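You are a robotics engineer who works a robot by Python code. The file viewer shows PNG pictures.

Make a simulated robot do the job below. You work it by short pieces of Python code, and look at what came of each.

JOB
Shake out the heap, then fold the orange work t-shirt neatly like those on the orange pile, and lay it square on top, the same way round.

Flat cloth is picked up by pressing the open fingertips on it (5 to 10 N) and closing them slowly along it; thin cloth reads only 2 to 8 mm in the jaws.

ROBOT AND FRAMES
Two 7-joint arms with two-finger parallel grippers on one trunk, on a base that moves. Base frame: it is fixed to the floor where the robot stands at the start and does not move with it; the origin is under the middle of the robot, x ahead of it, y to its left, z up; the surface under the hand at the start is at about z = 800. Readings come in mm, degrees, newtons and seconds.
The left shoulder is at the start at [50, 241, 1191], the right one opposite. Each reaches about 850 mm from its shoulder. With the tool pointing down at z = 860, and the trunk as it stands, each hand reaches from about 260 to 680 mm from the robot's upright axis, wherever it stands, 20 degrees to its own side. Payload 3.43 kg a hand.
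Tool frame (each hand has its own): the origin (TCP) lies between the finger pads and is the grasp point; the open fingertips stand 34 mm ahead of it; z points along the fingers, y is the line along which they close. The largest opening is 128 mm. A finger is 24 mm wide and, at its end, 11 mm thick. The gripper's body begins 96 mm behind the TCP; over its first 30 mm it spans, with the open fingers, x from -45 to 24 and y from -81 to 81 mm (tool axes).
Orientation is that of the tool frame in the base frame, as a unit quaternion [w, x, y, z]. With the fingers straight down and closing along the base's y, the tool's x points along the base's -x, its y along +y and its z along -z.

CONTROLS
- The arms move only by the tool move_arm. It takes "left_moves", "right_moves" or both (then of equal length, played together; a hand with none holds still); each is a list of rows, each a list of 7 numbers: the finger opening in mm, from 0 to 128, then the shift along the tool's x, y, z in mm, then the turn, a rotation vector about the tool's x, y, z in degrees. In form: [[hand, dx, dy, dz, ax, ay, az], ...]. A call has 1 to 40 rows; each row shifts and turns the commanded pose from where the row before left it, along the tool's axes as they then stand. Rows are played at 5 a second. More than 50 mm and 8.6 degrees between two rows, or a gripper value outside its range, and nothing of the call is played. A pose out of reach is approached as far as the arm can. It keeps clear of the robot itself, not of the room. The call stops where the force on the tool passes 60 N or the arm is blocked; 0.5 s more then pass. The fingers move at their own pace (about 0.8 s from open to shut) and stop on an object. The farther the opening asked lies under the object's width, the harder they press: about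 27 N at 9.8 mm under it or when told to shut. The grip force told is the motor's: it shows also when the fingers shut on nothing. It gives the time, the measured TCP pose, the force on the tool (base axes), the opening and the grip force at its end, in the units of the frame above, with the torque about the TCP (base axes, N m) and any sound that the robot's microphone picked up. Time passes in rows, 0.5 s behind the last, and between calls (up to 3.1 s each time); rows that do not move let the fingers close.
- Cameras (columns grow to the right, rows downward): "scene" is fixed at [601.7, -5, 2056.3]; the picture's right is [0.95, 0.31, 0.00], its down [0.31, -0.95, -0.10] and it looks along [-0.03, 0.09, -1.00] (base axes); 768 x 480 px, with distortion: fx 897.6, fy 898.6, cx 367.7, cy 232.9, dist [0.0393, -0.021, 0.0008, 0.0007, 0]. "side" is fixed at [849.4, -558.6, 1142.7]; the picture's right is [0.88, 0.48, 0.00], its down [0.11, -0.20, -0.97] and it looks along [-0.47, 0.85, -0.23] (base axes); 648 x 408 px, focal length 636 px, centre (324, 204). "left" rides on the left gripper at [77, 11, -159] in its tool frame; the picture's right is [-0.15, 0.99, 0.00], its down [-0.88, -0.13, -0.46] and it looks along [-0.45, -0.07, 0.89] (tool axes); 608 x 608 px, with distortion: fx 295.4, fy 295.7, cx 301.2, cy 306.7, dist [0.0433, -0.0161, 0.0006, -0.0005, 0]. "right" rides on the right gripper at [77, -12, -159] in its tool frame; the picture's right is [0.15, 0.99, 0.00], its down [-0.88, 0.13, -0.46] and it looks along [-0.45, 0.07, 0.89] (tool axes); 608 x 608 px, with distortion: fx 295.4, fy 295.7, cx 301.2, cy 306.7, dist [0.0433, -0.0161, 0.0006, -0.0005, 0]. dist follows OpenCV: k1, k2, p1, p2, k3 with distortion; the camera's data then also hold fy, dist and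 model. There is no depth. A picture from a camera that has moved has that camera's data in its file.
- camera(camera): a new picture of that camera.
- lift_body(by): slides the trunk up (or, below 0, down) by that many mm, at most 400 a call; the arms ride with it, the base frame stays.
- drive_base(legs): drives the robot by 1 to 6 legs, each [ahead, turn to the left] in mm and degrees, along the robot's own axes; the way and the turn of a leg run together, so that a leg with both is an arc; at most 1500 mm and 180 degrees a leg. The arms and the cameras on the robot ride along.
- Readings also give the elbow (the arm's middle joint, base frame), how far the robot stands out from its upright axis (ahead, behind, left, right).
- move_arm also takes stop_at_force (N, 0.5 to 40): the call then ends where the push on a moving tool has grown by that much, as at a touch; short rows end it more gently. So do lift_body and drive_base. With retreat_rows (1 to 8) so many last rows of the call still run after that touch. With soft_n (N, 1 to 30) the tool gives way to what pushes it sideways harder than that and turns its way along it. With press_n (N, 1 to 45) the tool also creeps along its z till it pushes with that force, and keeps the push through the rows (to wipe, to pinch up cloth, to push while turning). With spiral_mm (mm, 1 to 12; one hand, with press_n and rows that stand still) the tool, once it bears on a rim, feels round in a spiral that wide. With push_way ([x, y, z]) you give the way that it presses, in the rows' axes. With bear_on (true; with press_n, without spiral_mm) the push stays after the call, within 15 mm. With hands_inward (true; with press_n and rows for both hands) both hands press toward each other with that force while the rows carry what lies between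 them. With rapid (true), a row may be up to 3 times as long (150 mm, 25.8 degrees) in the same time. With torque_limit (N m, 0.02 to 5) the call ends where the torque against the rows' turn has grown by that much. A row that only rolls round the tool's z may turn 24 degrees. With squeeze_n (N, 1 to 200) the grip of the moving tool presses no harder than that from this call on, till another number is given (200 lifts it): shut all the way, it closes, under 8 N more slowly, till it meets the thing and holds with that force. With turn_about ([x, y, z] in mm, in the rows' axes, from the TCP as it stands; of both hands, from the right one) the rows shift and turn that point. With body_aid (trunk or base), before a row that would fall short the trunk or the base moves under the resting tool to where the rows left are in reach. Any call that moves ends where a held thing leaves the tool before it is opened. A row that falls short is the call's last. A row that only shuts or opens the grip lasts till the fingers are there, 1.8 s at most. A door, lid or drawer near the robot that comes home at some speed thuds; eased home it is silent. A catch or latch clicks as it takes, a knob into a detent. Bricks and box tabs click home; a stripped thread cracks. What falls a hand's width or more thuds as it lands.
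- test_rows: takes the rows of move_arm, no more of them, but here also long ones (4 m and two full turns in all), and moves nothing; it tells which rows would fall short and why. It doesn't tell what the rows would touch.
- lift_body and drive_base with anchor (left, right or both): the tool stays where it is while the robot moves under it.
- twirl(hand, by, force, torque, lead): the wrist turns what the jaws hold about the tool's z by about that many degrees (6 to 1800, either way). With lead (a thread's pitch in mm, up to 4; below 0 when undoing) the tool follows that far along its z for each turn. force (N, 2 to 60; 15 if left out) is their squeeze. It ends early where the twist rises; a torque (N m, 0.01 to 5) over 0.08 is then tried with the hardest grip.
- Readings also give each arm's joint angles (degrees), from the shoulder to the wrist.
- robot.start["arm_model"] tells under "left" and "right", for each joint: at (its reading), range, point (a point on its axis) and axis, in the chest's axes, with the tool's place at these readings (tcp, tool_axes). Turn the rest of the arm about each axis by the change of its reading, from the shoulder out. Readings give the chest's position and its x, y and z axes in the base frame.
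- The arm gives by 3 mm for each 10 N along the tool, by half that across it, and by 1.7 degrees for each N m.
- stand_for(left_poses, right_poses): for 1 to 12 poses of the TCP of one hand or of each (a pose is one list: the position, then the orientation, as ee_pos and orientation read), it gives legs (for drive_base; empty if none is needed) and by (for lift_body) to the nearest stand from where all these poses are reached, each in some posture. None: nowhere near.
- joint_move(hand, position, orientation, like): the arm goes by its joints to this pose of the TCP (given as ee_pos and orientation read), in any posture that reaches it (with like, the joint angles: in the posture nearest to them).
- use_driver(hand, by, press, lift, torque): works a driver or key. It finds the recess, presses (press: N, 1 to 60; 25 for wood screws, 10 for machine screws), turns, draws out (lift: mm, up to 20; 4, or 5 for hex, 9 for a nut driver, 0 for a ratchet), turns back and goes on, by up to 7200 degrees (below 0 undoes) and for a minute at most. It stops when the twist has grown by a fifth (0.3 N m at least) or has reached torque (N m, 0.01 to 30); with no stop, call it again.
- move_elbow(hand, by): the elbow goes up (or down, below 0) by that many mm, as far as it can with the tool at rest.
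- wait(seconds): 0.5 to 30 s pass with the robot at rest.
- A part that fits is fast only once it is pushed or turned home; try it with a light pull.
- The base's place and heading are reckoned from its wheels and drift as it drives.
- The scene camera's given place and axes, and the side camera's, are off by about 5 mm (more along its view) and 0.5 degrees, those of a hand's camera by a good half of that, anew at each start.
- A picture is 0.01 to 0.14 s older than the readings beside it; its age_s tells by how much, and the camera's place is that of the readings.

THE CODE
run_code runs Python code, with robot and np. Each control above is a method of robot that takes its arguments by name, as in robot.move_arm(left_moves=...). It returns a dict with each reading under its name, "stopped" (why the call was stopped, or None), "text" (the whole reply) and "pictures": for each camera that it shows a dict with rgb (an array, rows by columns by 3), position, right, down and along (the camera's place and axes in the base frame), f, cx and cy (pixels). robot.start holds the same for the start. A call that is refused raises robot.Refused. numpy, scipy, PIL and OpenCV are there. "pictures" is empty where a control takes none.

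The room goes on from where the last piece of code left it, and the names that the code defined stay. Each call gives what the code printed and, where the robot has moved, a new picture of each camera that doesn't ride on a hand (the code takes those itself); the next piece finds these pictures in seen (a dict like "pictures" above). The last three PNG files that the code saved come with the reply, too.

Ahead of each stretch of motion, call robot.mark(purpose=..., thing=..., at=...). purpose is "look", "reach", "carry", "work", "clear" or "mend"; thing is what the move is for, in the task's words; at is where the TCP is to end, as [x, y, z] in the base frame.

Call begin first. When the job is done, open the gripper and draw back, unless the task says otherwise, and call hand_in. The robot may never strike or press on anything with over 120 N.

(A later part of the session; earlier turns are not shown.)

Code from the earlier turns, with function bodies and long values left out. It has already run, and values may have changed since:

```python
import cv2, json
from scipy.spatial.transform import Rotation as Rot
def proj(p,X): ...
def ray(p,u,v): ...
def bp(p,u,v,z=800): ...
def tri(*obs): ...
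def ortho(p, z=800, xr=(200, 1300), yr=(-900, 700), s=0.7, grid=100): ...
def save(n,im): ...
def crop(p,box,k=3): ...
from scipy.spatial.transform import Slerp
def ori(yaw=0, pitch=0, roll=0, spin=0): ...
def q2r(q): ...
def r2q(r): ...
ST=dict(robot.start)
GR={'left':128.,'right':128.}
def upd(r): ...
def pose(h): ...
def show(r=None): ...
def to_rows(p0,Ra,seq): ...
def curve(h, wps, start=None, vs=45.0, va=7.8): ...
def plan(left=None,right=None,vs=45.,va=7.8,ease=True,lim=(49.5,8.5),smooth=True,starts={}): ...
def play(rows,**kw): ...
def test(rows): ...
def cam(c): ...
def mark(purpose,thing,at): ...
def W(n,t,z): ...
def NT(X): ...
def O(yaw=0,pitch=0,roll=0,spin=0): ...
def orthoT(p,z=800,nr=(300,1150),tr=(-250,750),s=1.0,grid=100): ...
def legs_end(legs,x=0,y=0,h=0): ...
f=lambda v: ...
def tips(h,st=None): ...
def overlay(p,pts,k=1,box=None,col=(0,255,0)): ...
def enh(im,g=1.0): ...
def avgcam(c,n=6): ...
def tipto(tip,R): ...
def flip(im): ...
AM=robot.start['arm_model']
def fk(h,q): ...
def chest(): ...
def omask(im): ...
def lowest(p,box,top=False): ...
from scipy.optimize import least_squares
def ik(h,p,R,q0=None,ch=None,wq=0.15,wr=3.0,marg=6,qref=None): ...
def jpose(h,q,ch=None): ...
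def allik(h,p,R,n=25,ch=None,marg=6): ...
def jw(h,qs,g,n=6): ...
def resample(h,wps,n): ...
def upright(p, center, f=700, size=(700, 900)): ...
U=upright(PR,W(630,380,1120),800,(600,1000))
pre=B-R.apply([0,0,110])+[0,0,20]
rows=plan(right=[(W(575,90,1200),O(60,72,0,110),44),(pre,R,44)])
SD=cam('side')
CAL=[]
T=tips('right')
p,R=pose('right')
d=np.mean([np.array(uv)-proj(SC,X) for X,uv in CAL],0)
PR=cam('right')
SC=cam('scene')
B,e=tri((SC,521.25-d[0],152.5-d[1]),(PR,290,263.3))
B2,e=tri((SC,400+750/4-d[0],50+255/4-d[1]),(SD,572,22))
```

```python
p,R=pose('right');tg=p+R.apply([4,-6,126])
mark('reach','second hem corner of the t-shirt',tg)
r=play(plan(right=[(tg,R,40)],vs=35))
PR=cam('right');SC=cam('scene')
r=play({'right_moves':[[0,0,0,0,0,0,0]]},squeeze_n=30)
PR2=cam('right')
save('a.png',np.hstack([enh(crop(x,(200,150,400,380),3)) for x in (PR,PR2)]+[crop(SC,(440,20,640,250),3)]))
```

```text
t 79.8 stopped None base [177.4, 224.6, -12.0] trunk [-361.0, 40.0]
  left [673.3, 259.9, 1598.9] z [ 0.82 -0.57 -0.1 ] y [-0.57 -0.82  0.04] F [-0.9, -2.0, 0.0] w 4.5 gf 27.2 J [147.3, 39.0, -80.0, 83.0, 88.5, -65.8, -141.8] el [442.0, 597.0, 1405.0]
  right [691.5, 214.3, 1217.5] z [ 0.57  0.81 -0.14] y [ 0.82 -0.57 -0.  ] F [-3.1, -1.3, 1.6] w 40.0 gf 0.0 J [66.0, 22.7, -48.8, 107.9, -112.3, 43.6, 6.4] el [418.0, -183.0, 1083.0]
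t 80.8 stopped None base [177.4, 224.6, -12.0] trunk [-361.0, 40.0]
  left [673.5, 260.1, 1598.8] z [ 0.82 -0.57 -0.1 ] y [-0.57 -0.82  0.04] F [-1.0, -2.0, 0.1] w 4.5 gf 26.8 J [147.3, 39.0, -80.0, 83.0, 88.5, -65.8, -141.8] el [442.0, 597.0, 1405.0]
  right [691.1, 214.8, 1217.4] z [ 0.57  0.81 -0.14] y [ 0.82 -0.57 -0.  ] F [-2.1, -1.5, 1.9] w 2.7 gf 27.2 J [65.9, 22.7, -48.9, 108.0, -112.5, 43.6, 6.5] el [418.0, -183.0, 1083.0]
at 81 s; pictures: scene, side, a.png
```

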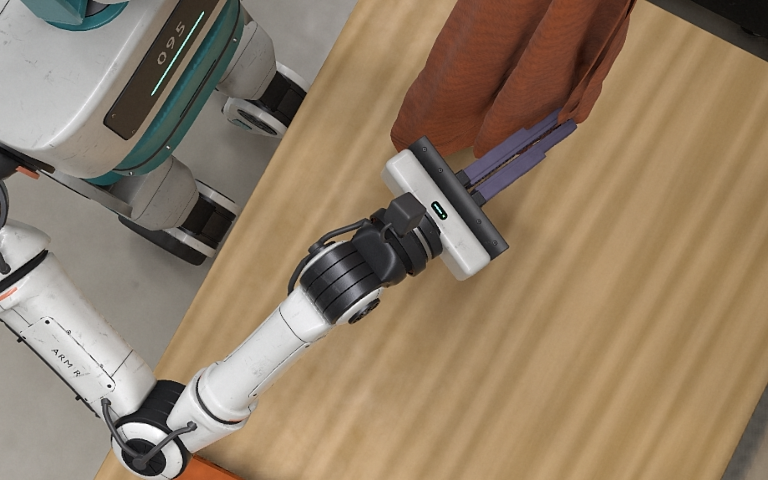

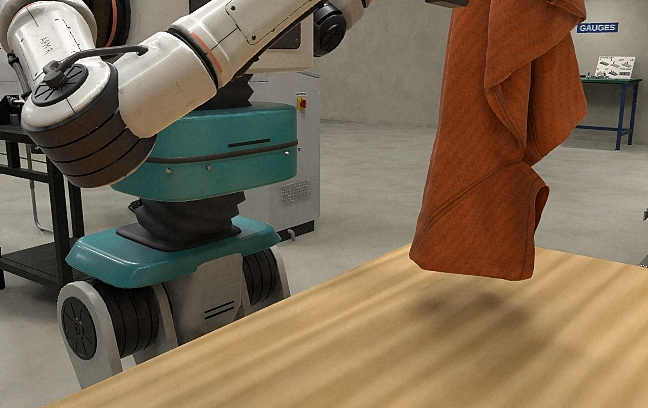

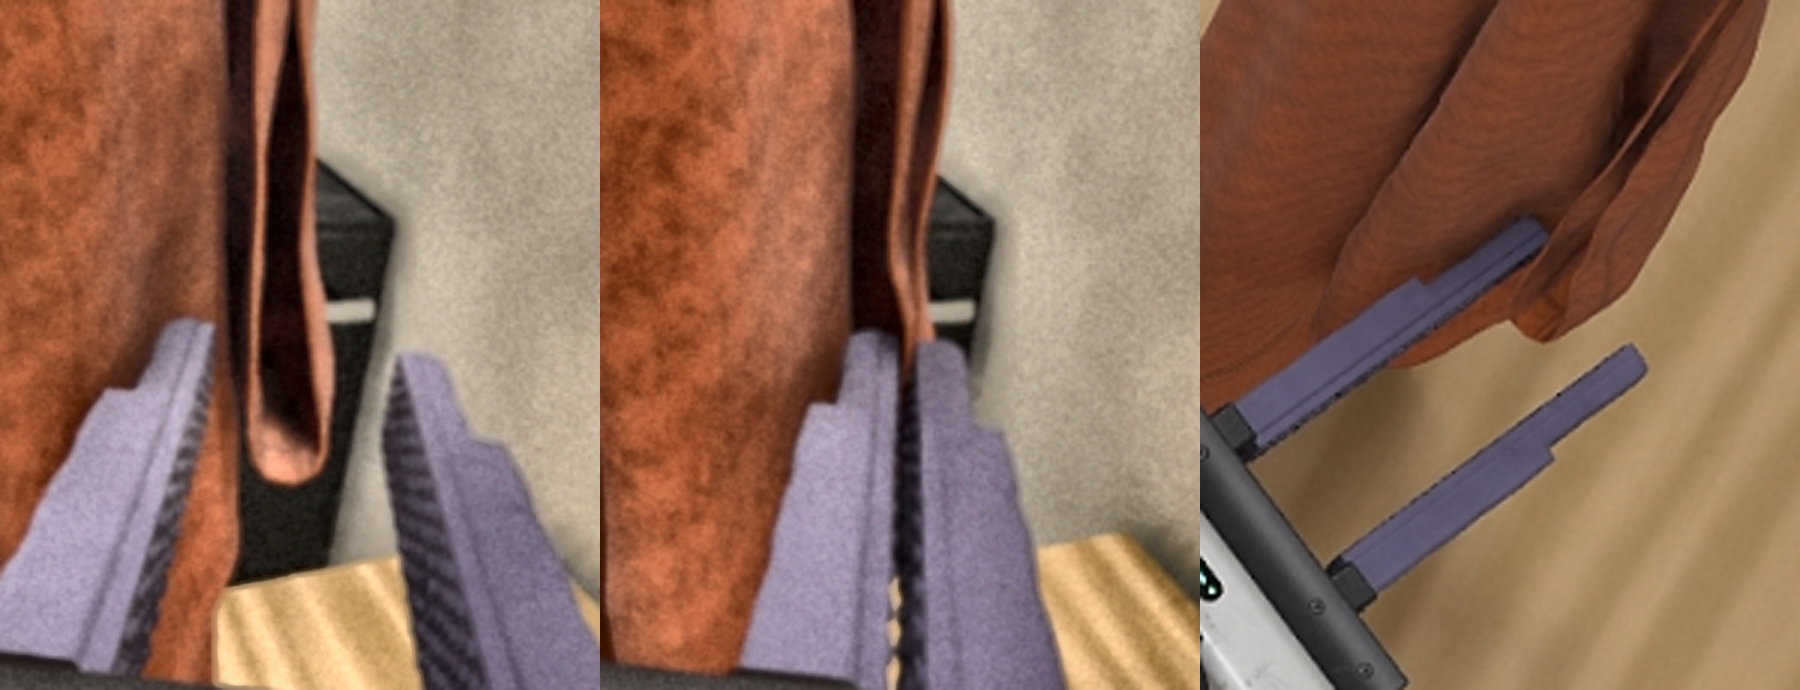

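```python
PR=avgcam('right',4);SC=avgcam('scene',4)
save('a.png',np.hstack([enh(crop(PR,(260,220,340,340),8)),enh(crop(SC,(500,60,620,180),8))]))
```

```text
at 82 s; pictures: a.png
```

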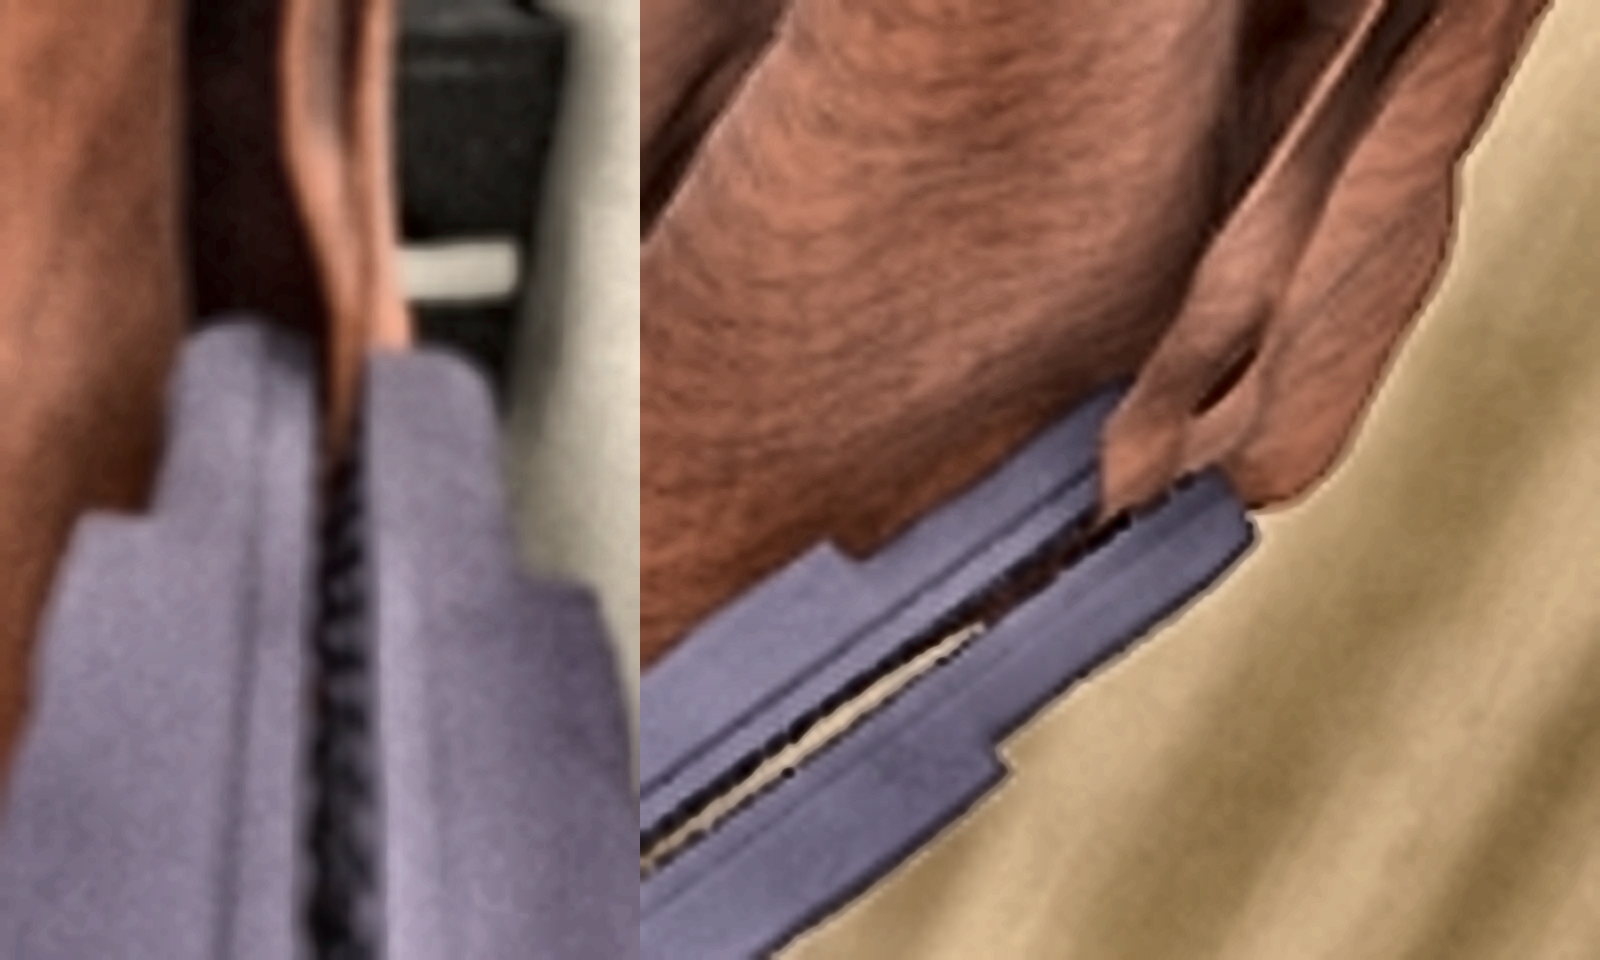

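```python
def pinchL(p,R): return p+R.apply([0,0,-30])
def pinchR(p,R): return p+R.apply([0,0,24])
a=pinchL(*pose('left'));b=pinchR(*pose('right'));print(NT(a),NT(b),np.linalg.norm(a-b))
def atL(X,R): return (np.array(X)-R.apply([0,0,-30]),R,0)
def atR(X,R): return (np.array(X)-R.apply([0,0,24]),R,0)
Lw=[atL(W(605,420,1585),O(-32,84,0,178)),atL(W(620,450,1560),O(-42,82,0,178)),atL(W(630,460,1540),O(-50,80,0,178))]
Rw=[atR(W(650,240,1275),O(48,78,0,155)),atR(W(640,120,1400),O(25,70,0,122)),atR(W(630,85,1540),O(5,62,0,92))]
for l,r_ in zip(Lw,Rw): print(np.linalg.norm(pinchL(*l[:2])-pinchR(*r_[:2])))
rows=plan(left=Lw,right=Rw,vs=40,va=7.5);r=test(rows)
```

```text
[ 591.80580684  384.33808747 1601.92975847] [ 654.02470943  351.72802341 1213.96552278] 394.27256598838386
361.28243799000245
367.28735344413917
375.00000000000006
14 rows: left hand would fall short: row 12, 13 (row 12: joint 7 at its end (1 is at the shoulder); short by 4.0 mm and 2.0 degrees; another posture of the arm reaches the last pose; with body_aid the robot looks for a place from which the rows are in reach)
at 82 s; pictures: scene, side
```

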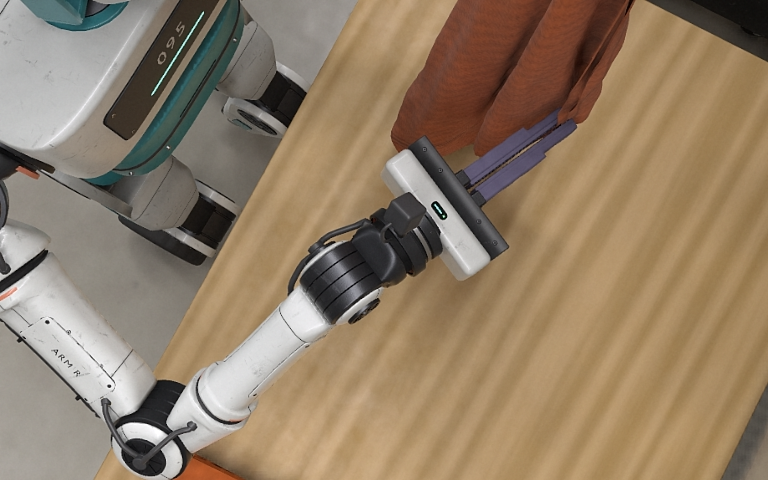

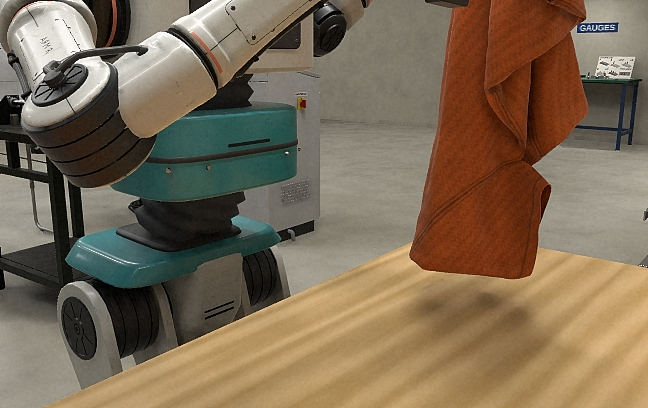

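```python
Lw=[atL(W(605,420,1585),O(-32,84,0,172)),atL(W(620,450,1560),O(-42,82,0,165)),atL(W(630,462,1540),O(-50,80,0,158))]
rows=plan(left=Lw,right=Rw,vs=40,va=7.5);r=test(rows)
if 'every row' in r['text']:
    mark('work','shake out the t-shirt',Rw[-1][0])
    r=play(rows)
    PL=cam('left');PR=cam('right');save('a.png',np.hstack([PL['rgb'],np.rot90(PR['rgb'])]))
```

```text
14 rows: every row is in reach
t 85.4 stopped None base [177.4, 224.6, -12.0] trunk [-361.0, 40.0]
  left [715.4, 320.8, 1535.4] z [ 0.5  -0.85 -0.17] y [-0.77 -0.52  0.37] F [-2.0, -2.6, 0.1] w 4.5 gf 27.3 J [128.9, 51.2, -68.8, 74.8, 119.2, -64.7, -164.1] el [477.0, 640.0, 1327.0]
  right [613.9, -25.0, 1550.0] z [ 0.88 -0.07 -0.47] y [ 0.46 -0.08  0.88] F [-1.0, 1.0, -1.0] w 2.7 gf 26.6 J [138.6, 23.0, -60.5, 68.9, -105.8, 103.3, -50.1] el [334.0, -165.0, 1415.0]
at 85 s; pictures: scene, side, a.png
```

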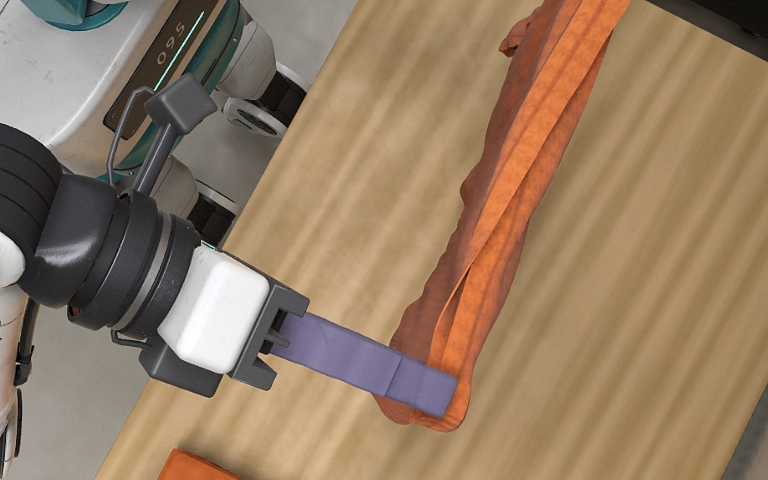

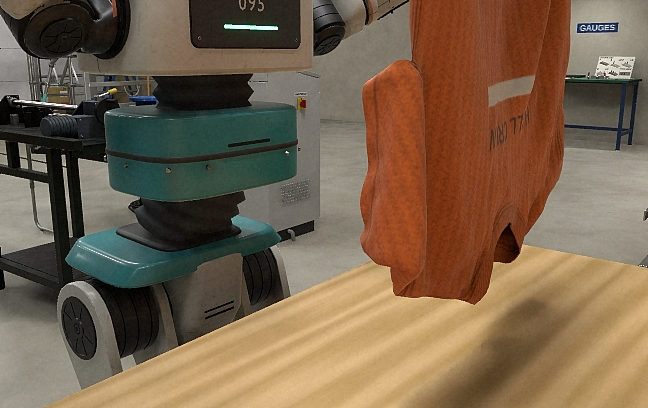

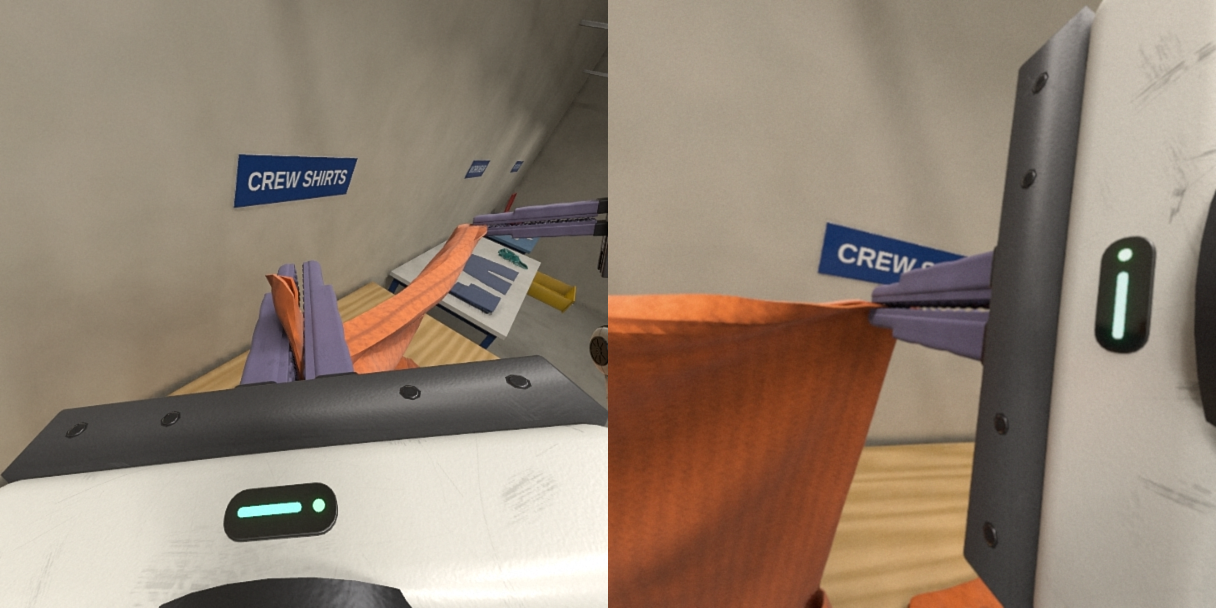

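```python
def wrows(h,deltas):
    p,R=pose(h);seq=[];q=p.copy()
    for d in deltas: q=q+W(*d);seq.append((q.copy(),R,GR[h]))
    return to_rows(p,R,seq)
D=[(15,0,45),(25,0,45),(0,0,0),(-40,0,-90),(0,0,0),(40,0,90),(0,0,0),(-40,0,-90),(0,0,0),(0,0,25),(0,0,20)]
rows={'left_moves':wrows('left',D),'right_moves':wrows('right',D)}
r=test(rows)
if 'every row' in r['text']:
    mark('work','shake out the t-shirt',pose('right')[0]+[0,0,45])
    r=play(rows,rapid=True)
```

```text
11 rows: left hand would fall short: row 2, 3, 6, 7 (row 2: joint 7 at its end (1 is at the shoulder); short by 18.0 mm and 0.0 degrees; another posture of the arm reaches the last pose; with body_aid the robot looks for a place from which the rows are in reach)
right hand would fall short: row 2, 3, 6, 7 (row 2: the arm is stretched; short by 13.0 mm and 0.0 degrees; another posture of the arm reaches the last pose; with body_aid the robot looks for a place from which the rows are in reach)
at 89 s; pictures: scene, side
```

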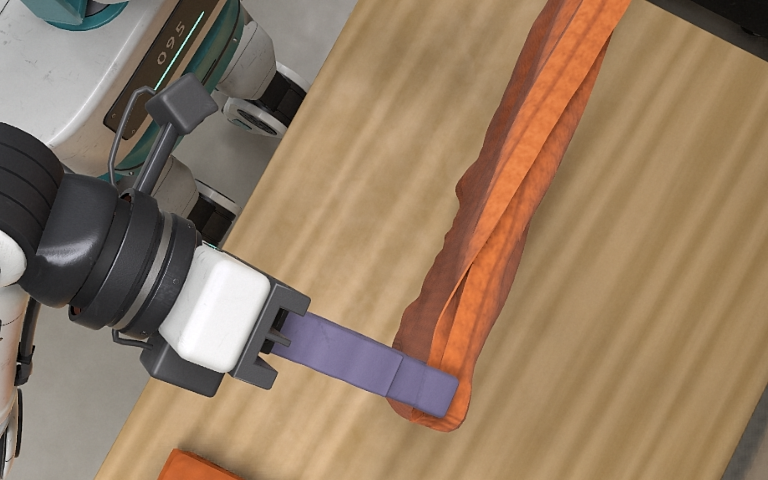

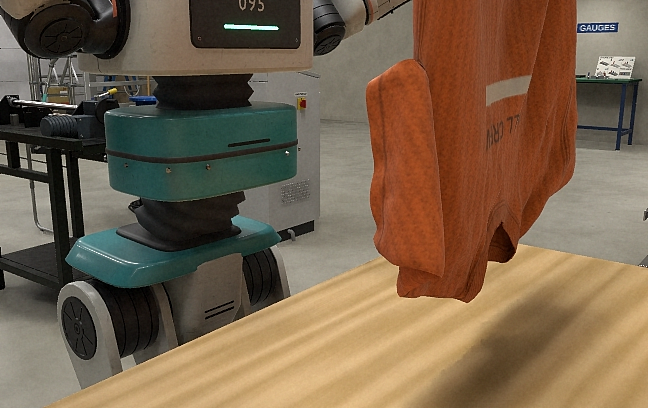

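```python
D=[(-25,0,35),(-40,0,45),(0,0,0),(65,0,-80),(0,0,0),(-65,0,80),(0,0,0),(65,0,-80),(0,0,0),(-10,0,25),(-10,0,20)]
rows={'left_moves':wrows('left',D),'right_moves':wrows('right',D)}
r=test(rows)
if 'every row' in r['text']:
    mark('work','shake out the t-shirt',pose('right')[0]+W(-20,0,45))
    r=play(rows,rapid=True)
```

```text
11 rows: every row is in reach
t 92.6 stopped None base [177.4, 224.6, -12.0] trunk [-361.0, 40.0]
  left [695.2, 325.4, 1579.9] z [ 0.5  -0.85 -0.17] y [-0.77 -0.52  0.37] F [-2.8, -3.5, 0.4] w 4.5 gf 26.7 J [134.7, 46.0, -67.7, 66.2, 118.6, -70.9, -163.5] el [472.0, 621.0, 1355.0]
  right [594.5, -21.0, 1595.2] z [ 0.88 -0.07 -0.47] y [ 0.47 -0.08  0.88] F [0.7, 0.7, -0.6] w 2.7 gf 27.0 J [145.8, 17.5, -61.4, 54.9, -105.2, 104.5, -57.0] el [316.0, -131.0, 1443.0]
at 93 s; pictures: scene, side
```

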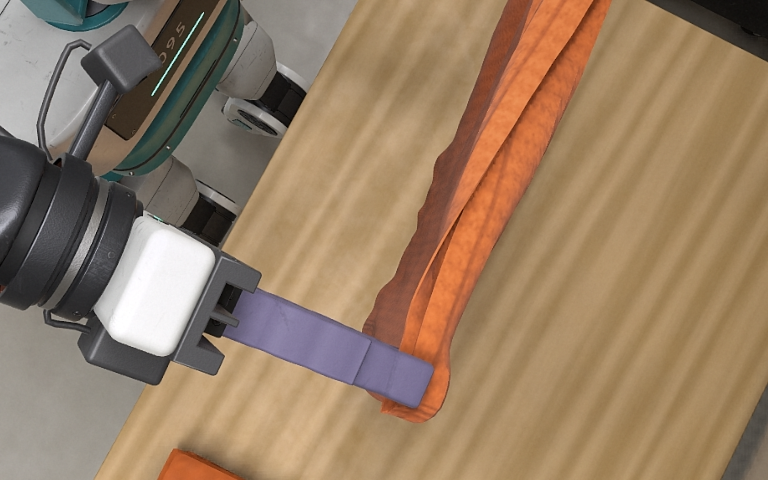

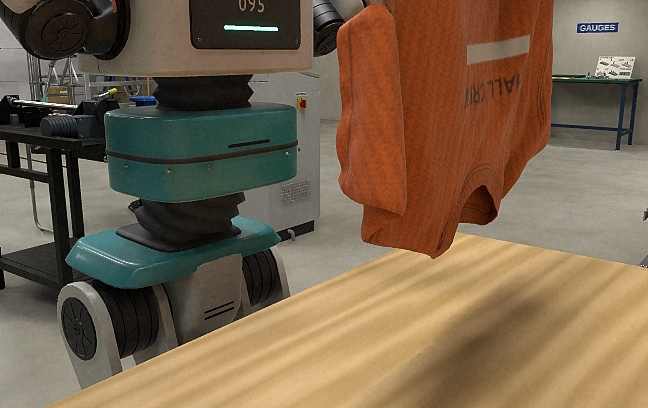

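```python
SD=avgcam('side',4);SC=avgcam('scene',4)
save('a.png',crop(SD,(40,90,320,408),3.5))
save('b.png',crop(SD,(320,0,600,300),3.5))
c,A=chest()
def inrob(p,u,v,ax,val):
    o=A.T@(p['position']-[c[0],c[1],0]);d=A.T@ray(p,u,v);return (o+d*(val-o[ax])/d[ax]).round()
print('right disc centre',inrob(SD,78,330,0,0),'top',inrob(SD,70,283,0,0))
print('left thigh edge',[inrob(SD,290,295,0,x) for x in(0,50,80)])
print('plate right',[inrob(SD,65,259,0,x) for x in(-50,0,50)],'plate left',[inrob(SD,281,238,0,x) for x in(0,50,80)])
print('scene thigh',[inrob(SC,45,176,2,z) for z in(700,750)],[inrob(SC,128,222,2,z) for z in(400,500)])
print(ST['stands out'])
```

```text
right disc centre [   0. -215.  754.] top [   0. -220.  827.]
left thigh edge [array([ -0., 224., 676.]), array([ 50., 172., 704.]), array([ 80., 141., 721.])]
plate right [array([ -50., -199.,  846.]), array([   0., -223.,  863.]), array([  50., -248.,  880.])] plate left [array([ -0., 201., 798.]), array([ 50., 151., 819.]), array([ 80., 121., 832.])]
scene thigh [array([ -69., -193.,  700.]), array([ -49., -191.,  750.])] [array([  -9., -202.,  400.]), array([  19., -198.,  500.])]
[520.0, 280.0, 520.0, 390.0]
at 96 s; pictures: a.png, b.png
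```

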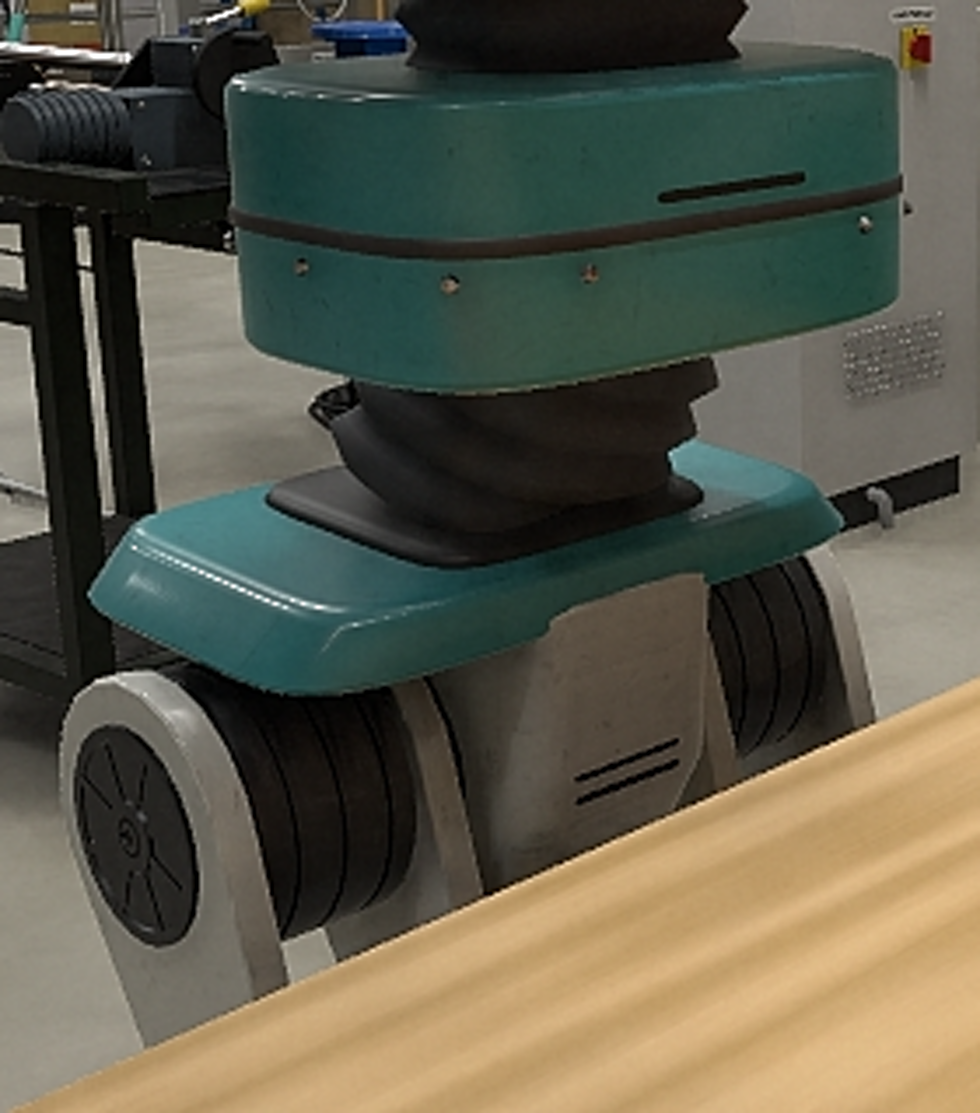

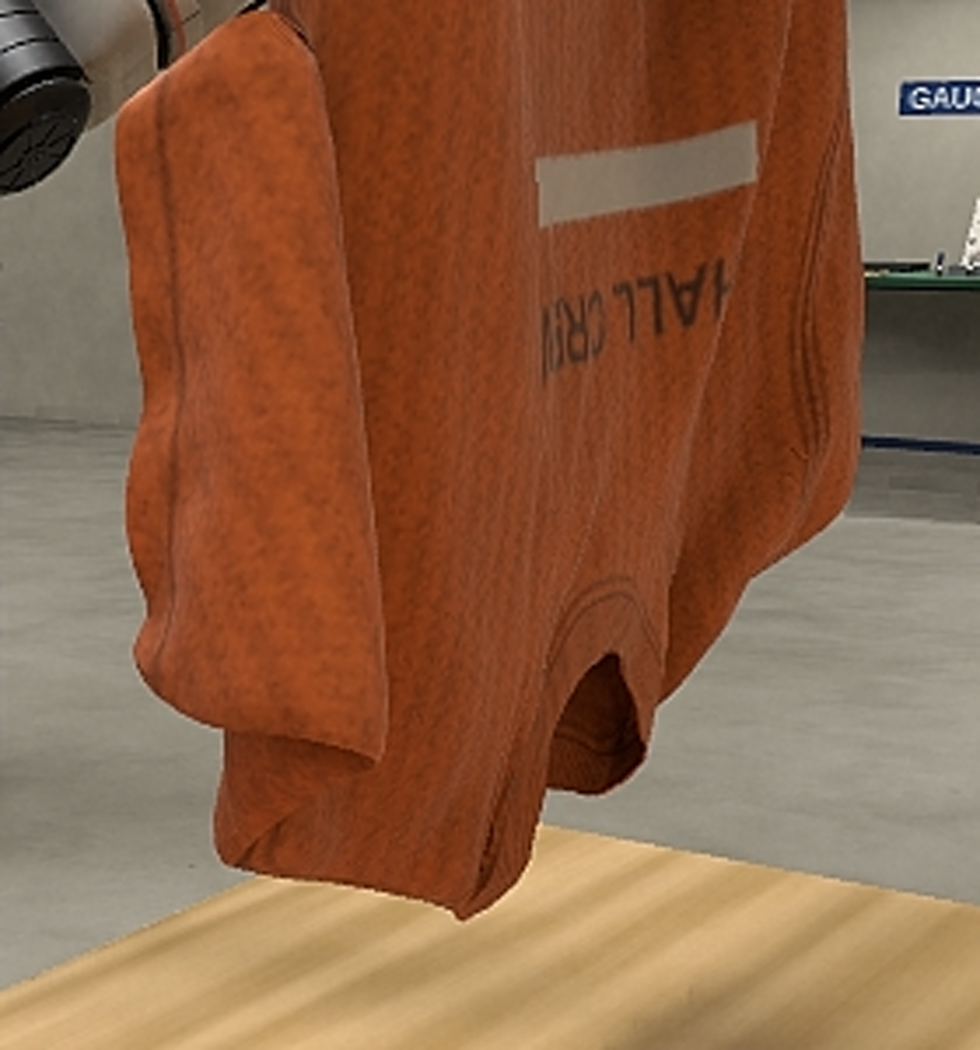

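```python
def RB():
    c,A=chest();h=np.degrees(np.arctan2(A[1,0],A[0,0]));return np.array([c[0],c[1],0]),h
def Wr(x,y,z):
    o,h=RB();return o+Rot.from_euler('z',h,degrees=True).apply([x,y,z])
def Or(yaw=0,pitch=0,roll=0,spin=0): return ori(RB()[1]+yaw,pitch,roll,spin)
def toR(X):
    o,h=RB();return Rot.from_euler('z',-h,degrees=True).apply(np.asarray(X)-o)
def trace(h,wps,q=None,n=5):
    q=np.array(ST[h+'_joint angles']) if q is None else q;p0,R0_=pose(h)
    for w in wps:
        sl=Slerp([0,1],Rot.concatenate([R0_,w[1]]));worst=0
        for s in np.linspace(0,1,n+1)[1:]:
            q,e,er=ik(h,p0+(w[0]-p0)*s,sl(s),q,marg=4);worst=max(worst,e+3*er)
        p0,R0_=w[0],w[1];c,A=chest();pts=fk(h,q)[2]
        print(h,toR(w[0]).round(),q.round(),'err %.1f'%worst,'el',(pts[3]+[0,0,c[2]]).round(),'wr',(pts[5]+[0,0,c[2]]).round())
    return q
print(toR(pinchL(*pose('left'))),toR(pinchR(*pose('right'))))
LK=[atL(Wr(420,480,1585),Or(-15,84,0,165)),atL(Wr(280,750,1560),Or(25,84,0,170)),atL(Wr(280,750,1480),Or(25,78,0,170)),atL(Wr(370,750,1290),Or(25,60,0,170)),atL(Wr(370,750,1100),Or(30,42,0,180)),atL(Wr(350,750,960),Or(30,28,0,185)),atL(Wr(350,750,890),Or(40,20,0,195))]
RK=[atR(Wr(420,103,1585),Or(35,76,0,110)),atR(Wr(280,373,1560),Or(65,92,0,130)),atR(Wr(280,373,1480),Or(65,85,0,135)),atR(Wr(370,373,1290),Or(60,70,0,140)),atR(Wr(370,373,1100),Or(62,55,0,155)),atR(Wr(350,373,950),Or(65,50,0,170)),atR(Wr(350,373,830),Or(65,50,0,180))]
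trace('left',LK);trace('right',RK)
```

```text
[ 467.45454643  230.34936088 1584.90825921] [ 481.85247391 -148.63194787 1583.88626475]
left [ 449.  472. 1582.] [ 138.   62.  -58.   66.   90.  -83. -168.] err 4.3 el [ 148.  508. 1314.] wr [ 221.  529. 1605.]
left [ 307.  763. 1557.] [ 166.   77.  -85.   65.   57.  -79. -168.] err 51.3 el [  70.  538. 1277.] wr [ 116.  620. 1563.]
left [ 307.  762. 1474.] [ 166.   86.  -87.   75.   59.  -85. -168.] err 49.3 el [  59.  549. 1228.] wr [ 115.  629. 1513.]
left [ 394.  761. 1275.] [  64.  107.  -35.   78.   90.  -60. -168.] err 37.5 el [ -15.  541. 1239.] wr [ 211.  667. 1392.]
left [ 387.  760. 1078.] [  61.  108.  -61.   84.   90.  -51. -168.] err 7.9 el [ -16.  541. 1237.] wr [ 253.  673. 1252.]
left [362. 757. 934.] [  51.  103.  -72.   81.   90.  -44. -168.] err 21.8 el [  15.  548. 1226.] wr [ 271.  677. 1137.]
left [358. 757. 862.] [  25.   95.  -53.   72.   90.  -45. -168.] err 21.4 el [  57.  551. 1203.] wr [ 298.  680. 1079.]
right [ 401.   90. 1591.] [ 139.    4.  -53.   69. -106.   83.  -27.] err 0.0 el [ 243. -249. 1432.] wr [ 213.  -42. 1648.]
right [ 270.  351. 1559.] [ 140.  -19.  -59.   64. -115.   45.    7.] err 0.0 el [ 229. -124. 1414.] wr [ 170.  138. 1551.]
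right [ 270.  351. 1482.] [ 134.  -17.  -63.   75. -117.   50.   16.] err 0.0 el [ 252. -132. 1398.] wr [ 170.  138. 1503.]
right [ 359.  353. 1298.] [ 119.  -17.  -77.   82. -120.   51.   23.] err 0.0 el [ 301. -131. 1335.] wr [ 248.  161. 1379.]
right [ 361.  356. 1114.] [ 104.  -19.  -90.   85. -122.   48.   36.] err 11.1 el [ 328. -121. 1259.] wr [ 275.  174. 1246.]
right [342. 356. 965.] [  70.  -19.  -90.   84. -144.   53.   37.] err 17.9 el [ 320. -121. 1093.] wr [ 273.  175. 1110.]
right [342. 356. 845.] [  48.  -19.  -90.   73. -160.   46.   37.] err 16.5 el [ 263. -121.  997.] wr [268. 179. 992.]
at 96 s; pictures: none, as the robot has not moved
```

```python
def iksoft(h,X,off,Rpref,q0,ch=None,wr=0.5,wq=0.08,marg=10,wax=(1,1,1),extra=None):
    c,A=ch or chest();pc=A.T@(np.asarray(X,float)-c);Rc=A.T@Rpref.as_matrix()
    rg=np.array(AM[h]['range'],float);lo,hi_=rg[:,0]+marg,rg[:,1]-marg;lo[3]=28;q0=np.array(q0,float)
    def f(q):
        pp,RR,pts,_=fk(h,q)
        o=[10*(pp+RR@np.array(off,float)-pc),wr*np.array(wax)*np.degrees(cv2.Rodrigues(Rc.T@RR)[0].ravel()),wq*(q-q0)]
        if extra: o.append(extra(q,pp,RR,pts))
        return np.concatenate(o)
    s=least_squares(f,np.clip(q0,lo+.01,hi_-.01),bounds=(lo,hi_),max_nfev=80)
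    return s.x,np.linalg.norm(f(s.x)[:3])/10
def desc(h,q):
    p,Rm,pts,_=fk(h,q);z0=chest()[0][2]
    return f"q{q.round().astype(int).tolist()} z{Rm[:,2].round(2)} x{Rm[:,0].round(2)} el{(pts[3]+[0,0,z0]).round()} wr{(pts[5]+[0,0,z0]).round()}"
keys=[(420,1585,-270),(300,1560,0),(300,1480,0),(390,1290,0),(390,1100,0),(390,960,0),(390,860,0)]
for lat in (750,):
    q=np.array(ST['left_joint angles'])
    for (x,z,dl),pit in zip(keys,(84,84,78,60,42,25,15)):
        q,e=iksoft('left',Wr(x,lat+dl,max(z,885)),(0,0,-30),Or(0,pit,0,160),q);print('L',x,z,'e%.0f'%e,desc('left',q))
    q=np.array(ST['right_joint angles'])
    for (x,z,dl),pit in zip(keys,(70,70,65,55,40,25,15)):
        q,e=iksoft('right',Wr(x,lat-377+dl,z if z>900 else 825),(0,0,24),Or(30,pit,0,120),q);print('R',x,z,'e%.0f'%e,desc('right',q))
```

```text
L 420 1585 e0 q[148, 64, -74, 74, 83, -80, -152] z[ 0.99 -0.02 -0.11] x[0.11 0.34 0.93] el[ 127.  511. 1322.] wr[ 215.  485. 1608.]
L 300 1560 e0 q[160, 75, -74, 52, 69, -73, -162] z[0.93 0.37 0.06] x[-0.27  0.56  0.78] el[  78.  536. 1283.] wr[ 109.  673. 1548.]
L 300 1480 e0 q[160, 84, -79, 62, 72, -80, -162] z[ 0.94  0.33 -0.11] x[-0.12  0.6   0.79] el[  63.  548. 1237.] wr[ 106.  683. 1502.]
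L 390 1290 e0 q[138, 95, -89, 72, 77, -73, -162] z[ 0.83  0.31 -0.47] x[0.23 0.57 0.79] el[  44.  552. 1183.] wr[ 219.  686. 1386.]
L 390 1100 e0 q[111, 102, -94, 79, 79, -62, -162] z[ 0.62  0.32 -0.72] x[0.51 0.54 0.67] el[   6.  548. 1170.] wr[ 263.  684. 1248.]
L 390 960 e0 q[95, 95, -104, 73, 81, -52, -162] z[ 0.4   0.33 -0.86] x[0.7  0.49 0.51] el[  42.  552. 1183.] wr[ 308.  682. 1137.]
L 390 860 e0 q[88, 86, -113, 65, 85, -46, -162] z[ 0.26  0.34 -0.9 ] x[0.79 0.47 0.41] el[  88.  549. 1180.] wr[ 336.  680. 1071.]
R 420 1585 e0 q[145, -2, -54, 55, -103, 90, -22] z[ 0.81  0.47 -0.36] x[-0.29  0.84  0.46] el[ 218. -215. 1449.] wr[ 210.  -19. 1677.]
R 300 1560 e0 q[157, -13, -88, 64, -91, 22, 8] z[0.41 0.91 0.05] x[-0.76  0.31  0.57] el[ 167. -152. 1462.] wr[ 194.  136. 1546.]
R 300 1480 e0 q[158, -13, -90, 71, -86, 28, 13] z[ 0.46  0.88 -0.12] x[-0.65  0.43  0.63] el[ 161. -152. 1465.] wr[ 180.  144. 1512.]
R 390 1290 e0 q[129, -13, -91, 80, -106, 30, 16] z[ 0.39  0.86 -0.33] x[-0.53  0.5   0.69] el[ 283. -152. 1375.] wr[ 289.  149. 1375.]
R 390 1100 e0 q[96, -13, -91, 85, -125, 33, 15] z[ 0.25  0.87 -0.44] x[-0.4   0.5   0.77] el[ 346. -152. 1219.] wr[ 326.  148. 1214.]
R 390 960 e0 q[70, -13, -91, 79, -136, 31, 7] z[ 0.2   0.86 -0.46] x[-0.29  0.5   0.81] el[ 329. -152. 1086.] wr[ 338.  149. 1081.]
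R 390 860 e1 q[44, -13, -89, 60, -154, 5, -3] z[ 0.23  0.93 -0.28] x[-0.29  0.34  0.89] el[ 255. -152.  973.] wr[330. 130. 899.]
at 96 s; pictures: none, as the robot has not moved
```

```python
def lowpt(h,q,dz=0):
    p,Rm,pts,_=fk(h,q);B=[(x,y,z) for x in(-50,26) for y in(-85,85) for z in(-96,-160)]+[(95,y,z) for y in(-30,30) for z in(-150,-190)]
    return (p+np.array(B)@Rm.T)[:,2].min()+chest()[0][2]+dz
c,A=chest()
for dz in(0,-120,-220):
  for x,lat in((330,340),(400,340),(400,300)):
    ch=(c+[0,0,dz],A)
    q,e=iksoft('right',Wr(x,lat,830),(0,0,24),Or(50,15,0,160),[70,-13,-91,79,-136,31,7],ch=ch,marg=5,wax=(2,2,.3))
    print(dz,x,lat,'e%.0f'%e,'low',lowpt('right',q,dz).round(),desc('right',q))
```

```text
0 330 340 e0 low 885.0 q[57, -18, -90, 75, -135, 52, 22] z[ 0.13  0.64 -0.76] x[0.21 0.73 0.65] el[ 292. -126. 1031.] wr[ 295.  174. 1027.]
0 400 340 e0 low 883.0 q[60, -18, -90, 65, -130, 45, 16] z[ 0.2   0.66 -0.73] x[0.2  0.7  0.69] el[ 301. -126. 1046.] wr[ 348.  169. 1019.]
0 400 300 e0 low 902.0 q[66, -18, -90, 68, -125, 58, 16] z[ 0.19  0.49 -0.85] x[0.23 0.82 0.53] el[ 313. -126. 1069.] wr[ 352.  171. 1051.]
-120 330 340 e0 low 883.0 q[81, -18, -90, 81, -113, 53, 27] z[ 0.09  0.64 -0.76] x[0.21 0.74 0.64] el[ 335. -126. 1143.] wr[ 307.  173. 1148.]
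-120 400 340 e0 low 886.0 q[82, -18, -90, 72, -111, 50, 20] z[ 0.17  0.64 -0.75] x[0.21 0.72 0.66] el[ 336. -126. 1147.] wr[ 357.  174. 1145.]
-120 400 300 e0 low 905.0 q[87, -18, -90, 72, -105, 62, 19] z[ 0.17  0.49 -0.86] x[0.23 0.83 0.51] el[ 338. -126. 1172.] wr[ 356.  174. 1173.]
-220 330 340 e0 low 884.0 q[102, -18, -89, 81, -92, 50, 28] z[ 0.09  0.64 -0.76] x[0.21 0.74 0.64] el[ 332. -126. 1251.] wr[ 306.  173. 1248.]
-220 400 340 e0 low 886.0 q[100, -18, -89, 72, -93, 51, 20] z[ 0.17  0.64 -0.75] x[0.21 0.72 0.66] el[ 335. -126. 1238.] wr[ 356.  174. 1245.]
-220 400 300 e0 low 903.0 q[104, -18, -89, 71, -88, 62, 18] z[ 0.18  0.49 -0.85] x[0.23 0.82 0.52] el[ 330. -126. 1260.] wr[ 353.  173. 1272.]
at 96 s; pictures: none, as the robot has not moved
```

```python
def lay_keys(keys,qL=None,qR=None,verbose=True):
    qL=np.array(ST['left_joint angles']) if qL is None else qL;qR=np.array(ST['right_joint angles']) if qR is None else qR
    Lw=[];Rw=[]
    for x,lat,z,pl,pr,yr in keys:
        qL,e=iksoft('left',Wr(x,lat+384,max(z+0,885)),(0,0,-30),Or(-10 if lat<150 else 0,pl,0,160),qL,marg=11)
        qR,e2=iksoft('right',Wr(x,lat,z),(0,0,24),Or(yr,pr,0,110+yr*0.6),qR,marg=8,wax=(1.5,1.5,.6))
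        Lw.append(jpose('left',qL)+(0,));Rw.append(jpose('right',qR)+(0,))
        if verbose: print(x,lat,z,'e%.0f %.0f'%(e,e2),'\n  L',desc('left',qL),'\n  R',desc('right',qR))
    return Lw,Rw,qL,qR
K=[(440,20,1585,84,68,20),(380,200,1575,84,72,35),(310,340,1540,84,72,45),(310,340,1470,78,65,45),(400,340,1290,60,52,45),(400,340,1100,42,35,45),(400,340,950,25,22,45),(400,340,830,15,12,45)]
Lw,Rw,_,_=lay_keys(K)
rows=plan(left=Lw,right=Rw,vs=45,va=8);r=test(rows)
```

```text
440 20 1585 e0 0 
  L q[145, 61, -74, 77, 90, -76, -149] z[ 0.97 -0.2  -0.11] x[0.17 0.31 0.93] el[ 142.  502. 1330.] wr[ 239.  444. 1609.] 
  R q[145, 5, -56, 59, -105, 97, -20] z[ 0.87  0.32 -0.38] x[-0.12  0.88  0.45] el[ 218. -251. 1450.] wr[ 214.  -62. 1684.]
380 200 1575 e0 0 
  L q[153, 70, -76, 65, 83, -80, -161] z[ 1.    0.06 -0.08] x[0.05 0.4  0.92] el[ 102.  525. 1303.] wr[ 175.  572. 1591.] 
  R q[147, -13, -53, 51, -106, 84, -7] z[ 0.78  0.55 -0.31] x[-0.28  0.74  0.61] el[ 201. -158. 1447.] wr[ 178.   58. 1655.]
310 340 1540 e0 0 
  L q[159, 78, -76, 59, 73, -77, -161] z[0.95 0.3  0.01] x[-0.18  0.56  0.81] el[  74.  541. 1266.] wr[ 114.  662. 1539.] 
  R q[161, -15, -83, 57, -76, 46, 9] z[ 0.59  0.79 -0.17] x[-0.46  0.5   0.73] el[ 145. -142. 1467.] wr[ 156.  135. 1584.]
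310 340 1470 e0 0 
  L q[159, 86, -80, 67, 75, -82, -161] z[ 0.95  0.27 -0.14] x[-0.05  0.58  0.81] el[  61.  549. 1227.] wr[ 114.  668. 1498.] 
  R q[162, -15, -88, 62, -68, 47, 10] z[ 0.58  0.75 -0.32] x[-0.36  0.59  0.72] el[ 140. -142. 1469.] wr[ 158.  146. 1554.]
400 340 1290 e0 0 
  L q[139, 95, -91, 76, 79, -74, -161] z[ 0.84  0.26 -0.48] x[0.27 0.55 0.79] el[  44.  552. 1182.] wr[ 227.  670. 1388.] 
  R q[138, -15, -92, 73, -83, 44, 13] z[ 0.49  0.7  -0.52] x[-0.26  0.68  0.68] el[ 247. -142. 1407.] wr[ 273.  158. 1425.]
400 340 1100 e0 0 
  L q[115, 103, -97, 83, 80, -63, -161] z[ 0.63  0.28 -0.73] x[0.54 0.52 0.66] el[   8.  548. 1167.] wr[ 271.  667. 1250.] 
  R q[108, -15, -91, 81, -102, 46, 15] z[ 0.3   0.7  -0.65] x[-0.18  0.71  0.68] el[ 331. -142. 1278.] wr[ 322.  159. 1270.]
400 340 950 e0 0 
  L q[99, 95, -109, 76, 82, -52, -161] z[ 0.4   0.28 -0.87] x[0.73 0.48 0.49] el[  44.  552. 1181.] wr[ 317.  666. 1129.] 
  R q[79, -15, -91, 77, -119, 46, 8] z[ 0.2   0.7  -0.69] x[-0.12  0.72  0.69] el[ 339. -142. 1134.] wr[ 347.  159. 1129.]
400 340 830 e0 0 
  L q[93, 86, -116, 68, 85, -48, -161] z[ 0.27  0.29 -0.92] x[0.8  0.46 0.38] el[  88.  549. 1182.] wr[ 345.  664. 1074.] 
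  R q[59, -15, -90, 68, -132, 39, -1] z[ 0.19  0.72 -0.67] x[-0.08  0.69  0.72] el[ 301. -142. 1036.] wr[ 350.  154. 1004.]
36 rows: right hand would fall short: row 12, 13, 14, 15, 17, 18 (row 12: the arm would meet the robot's body; short by 35.0 mm and 4.0 degrees; another posture of the arm reaches the last pose; with body_aid the robot looks for a place from which the rows are in reach)
at 96 s; pictures: scene, side
```

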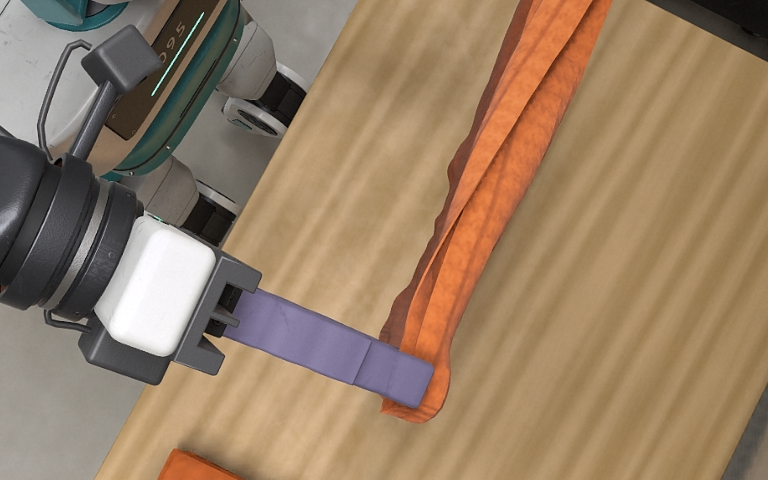

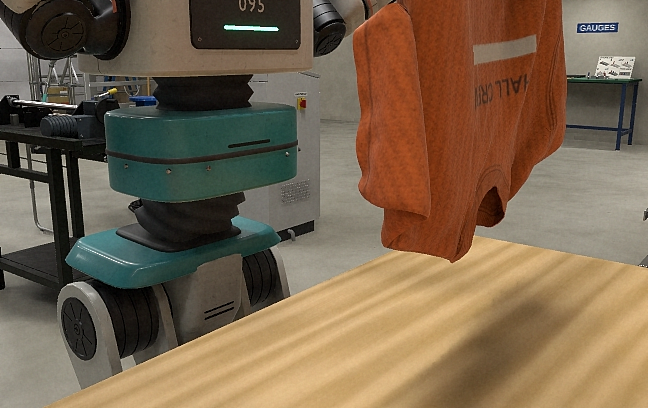

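```python
for x0,x1 in((350,430),(380,440)):
    K=[(450,20,1585,84,68,20),(410,200,1570,84,74,35),(x0,340,1520,84,74,50),(x0,340,1470,78,68,50),(x1,340,1290,60,52,45),(x1,340,1100,42,35,45),(x1,340,950,25,22,45),(x1,340,830,15,12,45)]
    Lw,Rw,qL,qR=lay_keys(K,verbose=False)
    rows=plan(left=Lw,right=Rw,vs=45,va=8);r=test(rows);print(desc('left',qL),desc('right',qR),lowpt('right',qR))
print(ST['stands out'])
```

```text
34 rows: right hand would fall short: row 12, 13, 14, 16, 17 (row 12: the arm would meet the robot's body; short by 19.0 mm and 2.0 degrees; the last pose is in reach with the trunk moved by -50.0 mm; with body_aid the robot looks for a place from which the rows are in reach)
q[99, 80, -127, 63, 89, -45, -161] z[ 0.28  0.31 -0.91] x[0.8  0.45 0.4 ] el[ 120.  544. 1188.] wr[ 372.  660. 1072.] q[59, -15, -90, 64, -131, 34, -4] z[ 0.23  0.74 -0.64] x[-0.11  0.67  0.74] el[ 302. -142. 1037.] wr[369. 149. 995.] 849.6582064883878
34 rows: right hand would fall short: row 12, 13, 14, 16, 17 (row 12: the arm would meet the robot's body; short by 8.0 mm and 1.0 degrees; the last pose is in reach with the trunk moved by -50.0 mm; with body_aid the robot looks for a place from which the rows are in reach)
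q[100, 78, -130, 61, 91, -44, -161] z[ 0.29  0.32 -0.9 ] x[0.8  0.45 0.41] el[ 131.  541. 1190.] wr[ 380.  659. 1071.] q[59, -15, -90, 62, -131, 32, -5] z[ 0.25  0.74 -0.62] x[-0.11  0.66  0.74] el[ 302. -142. 1037.] wr[376. 146. 991.] 846.2133335417759
[520.0, 280.0, 520.0, 390.0]
at 96 s; pictures: scene, side
```

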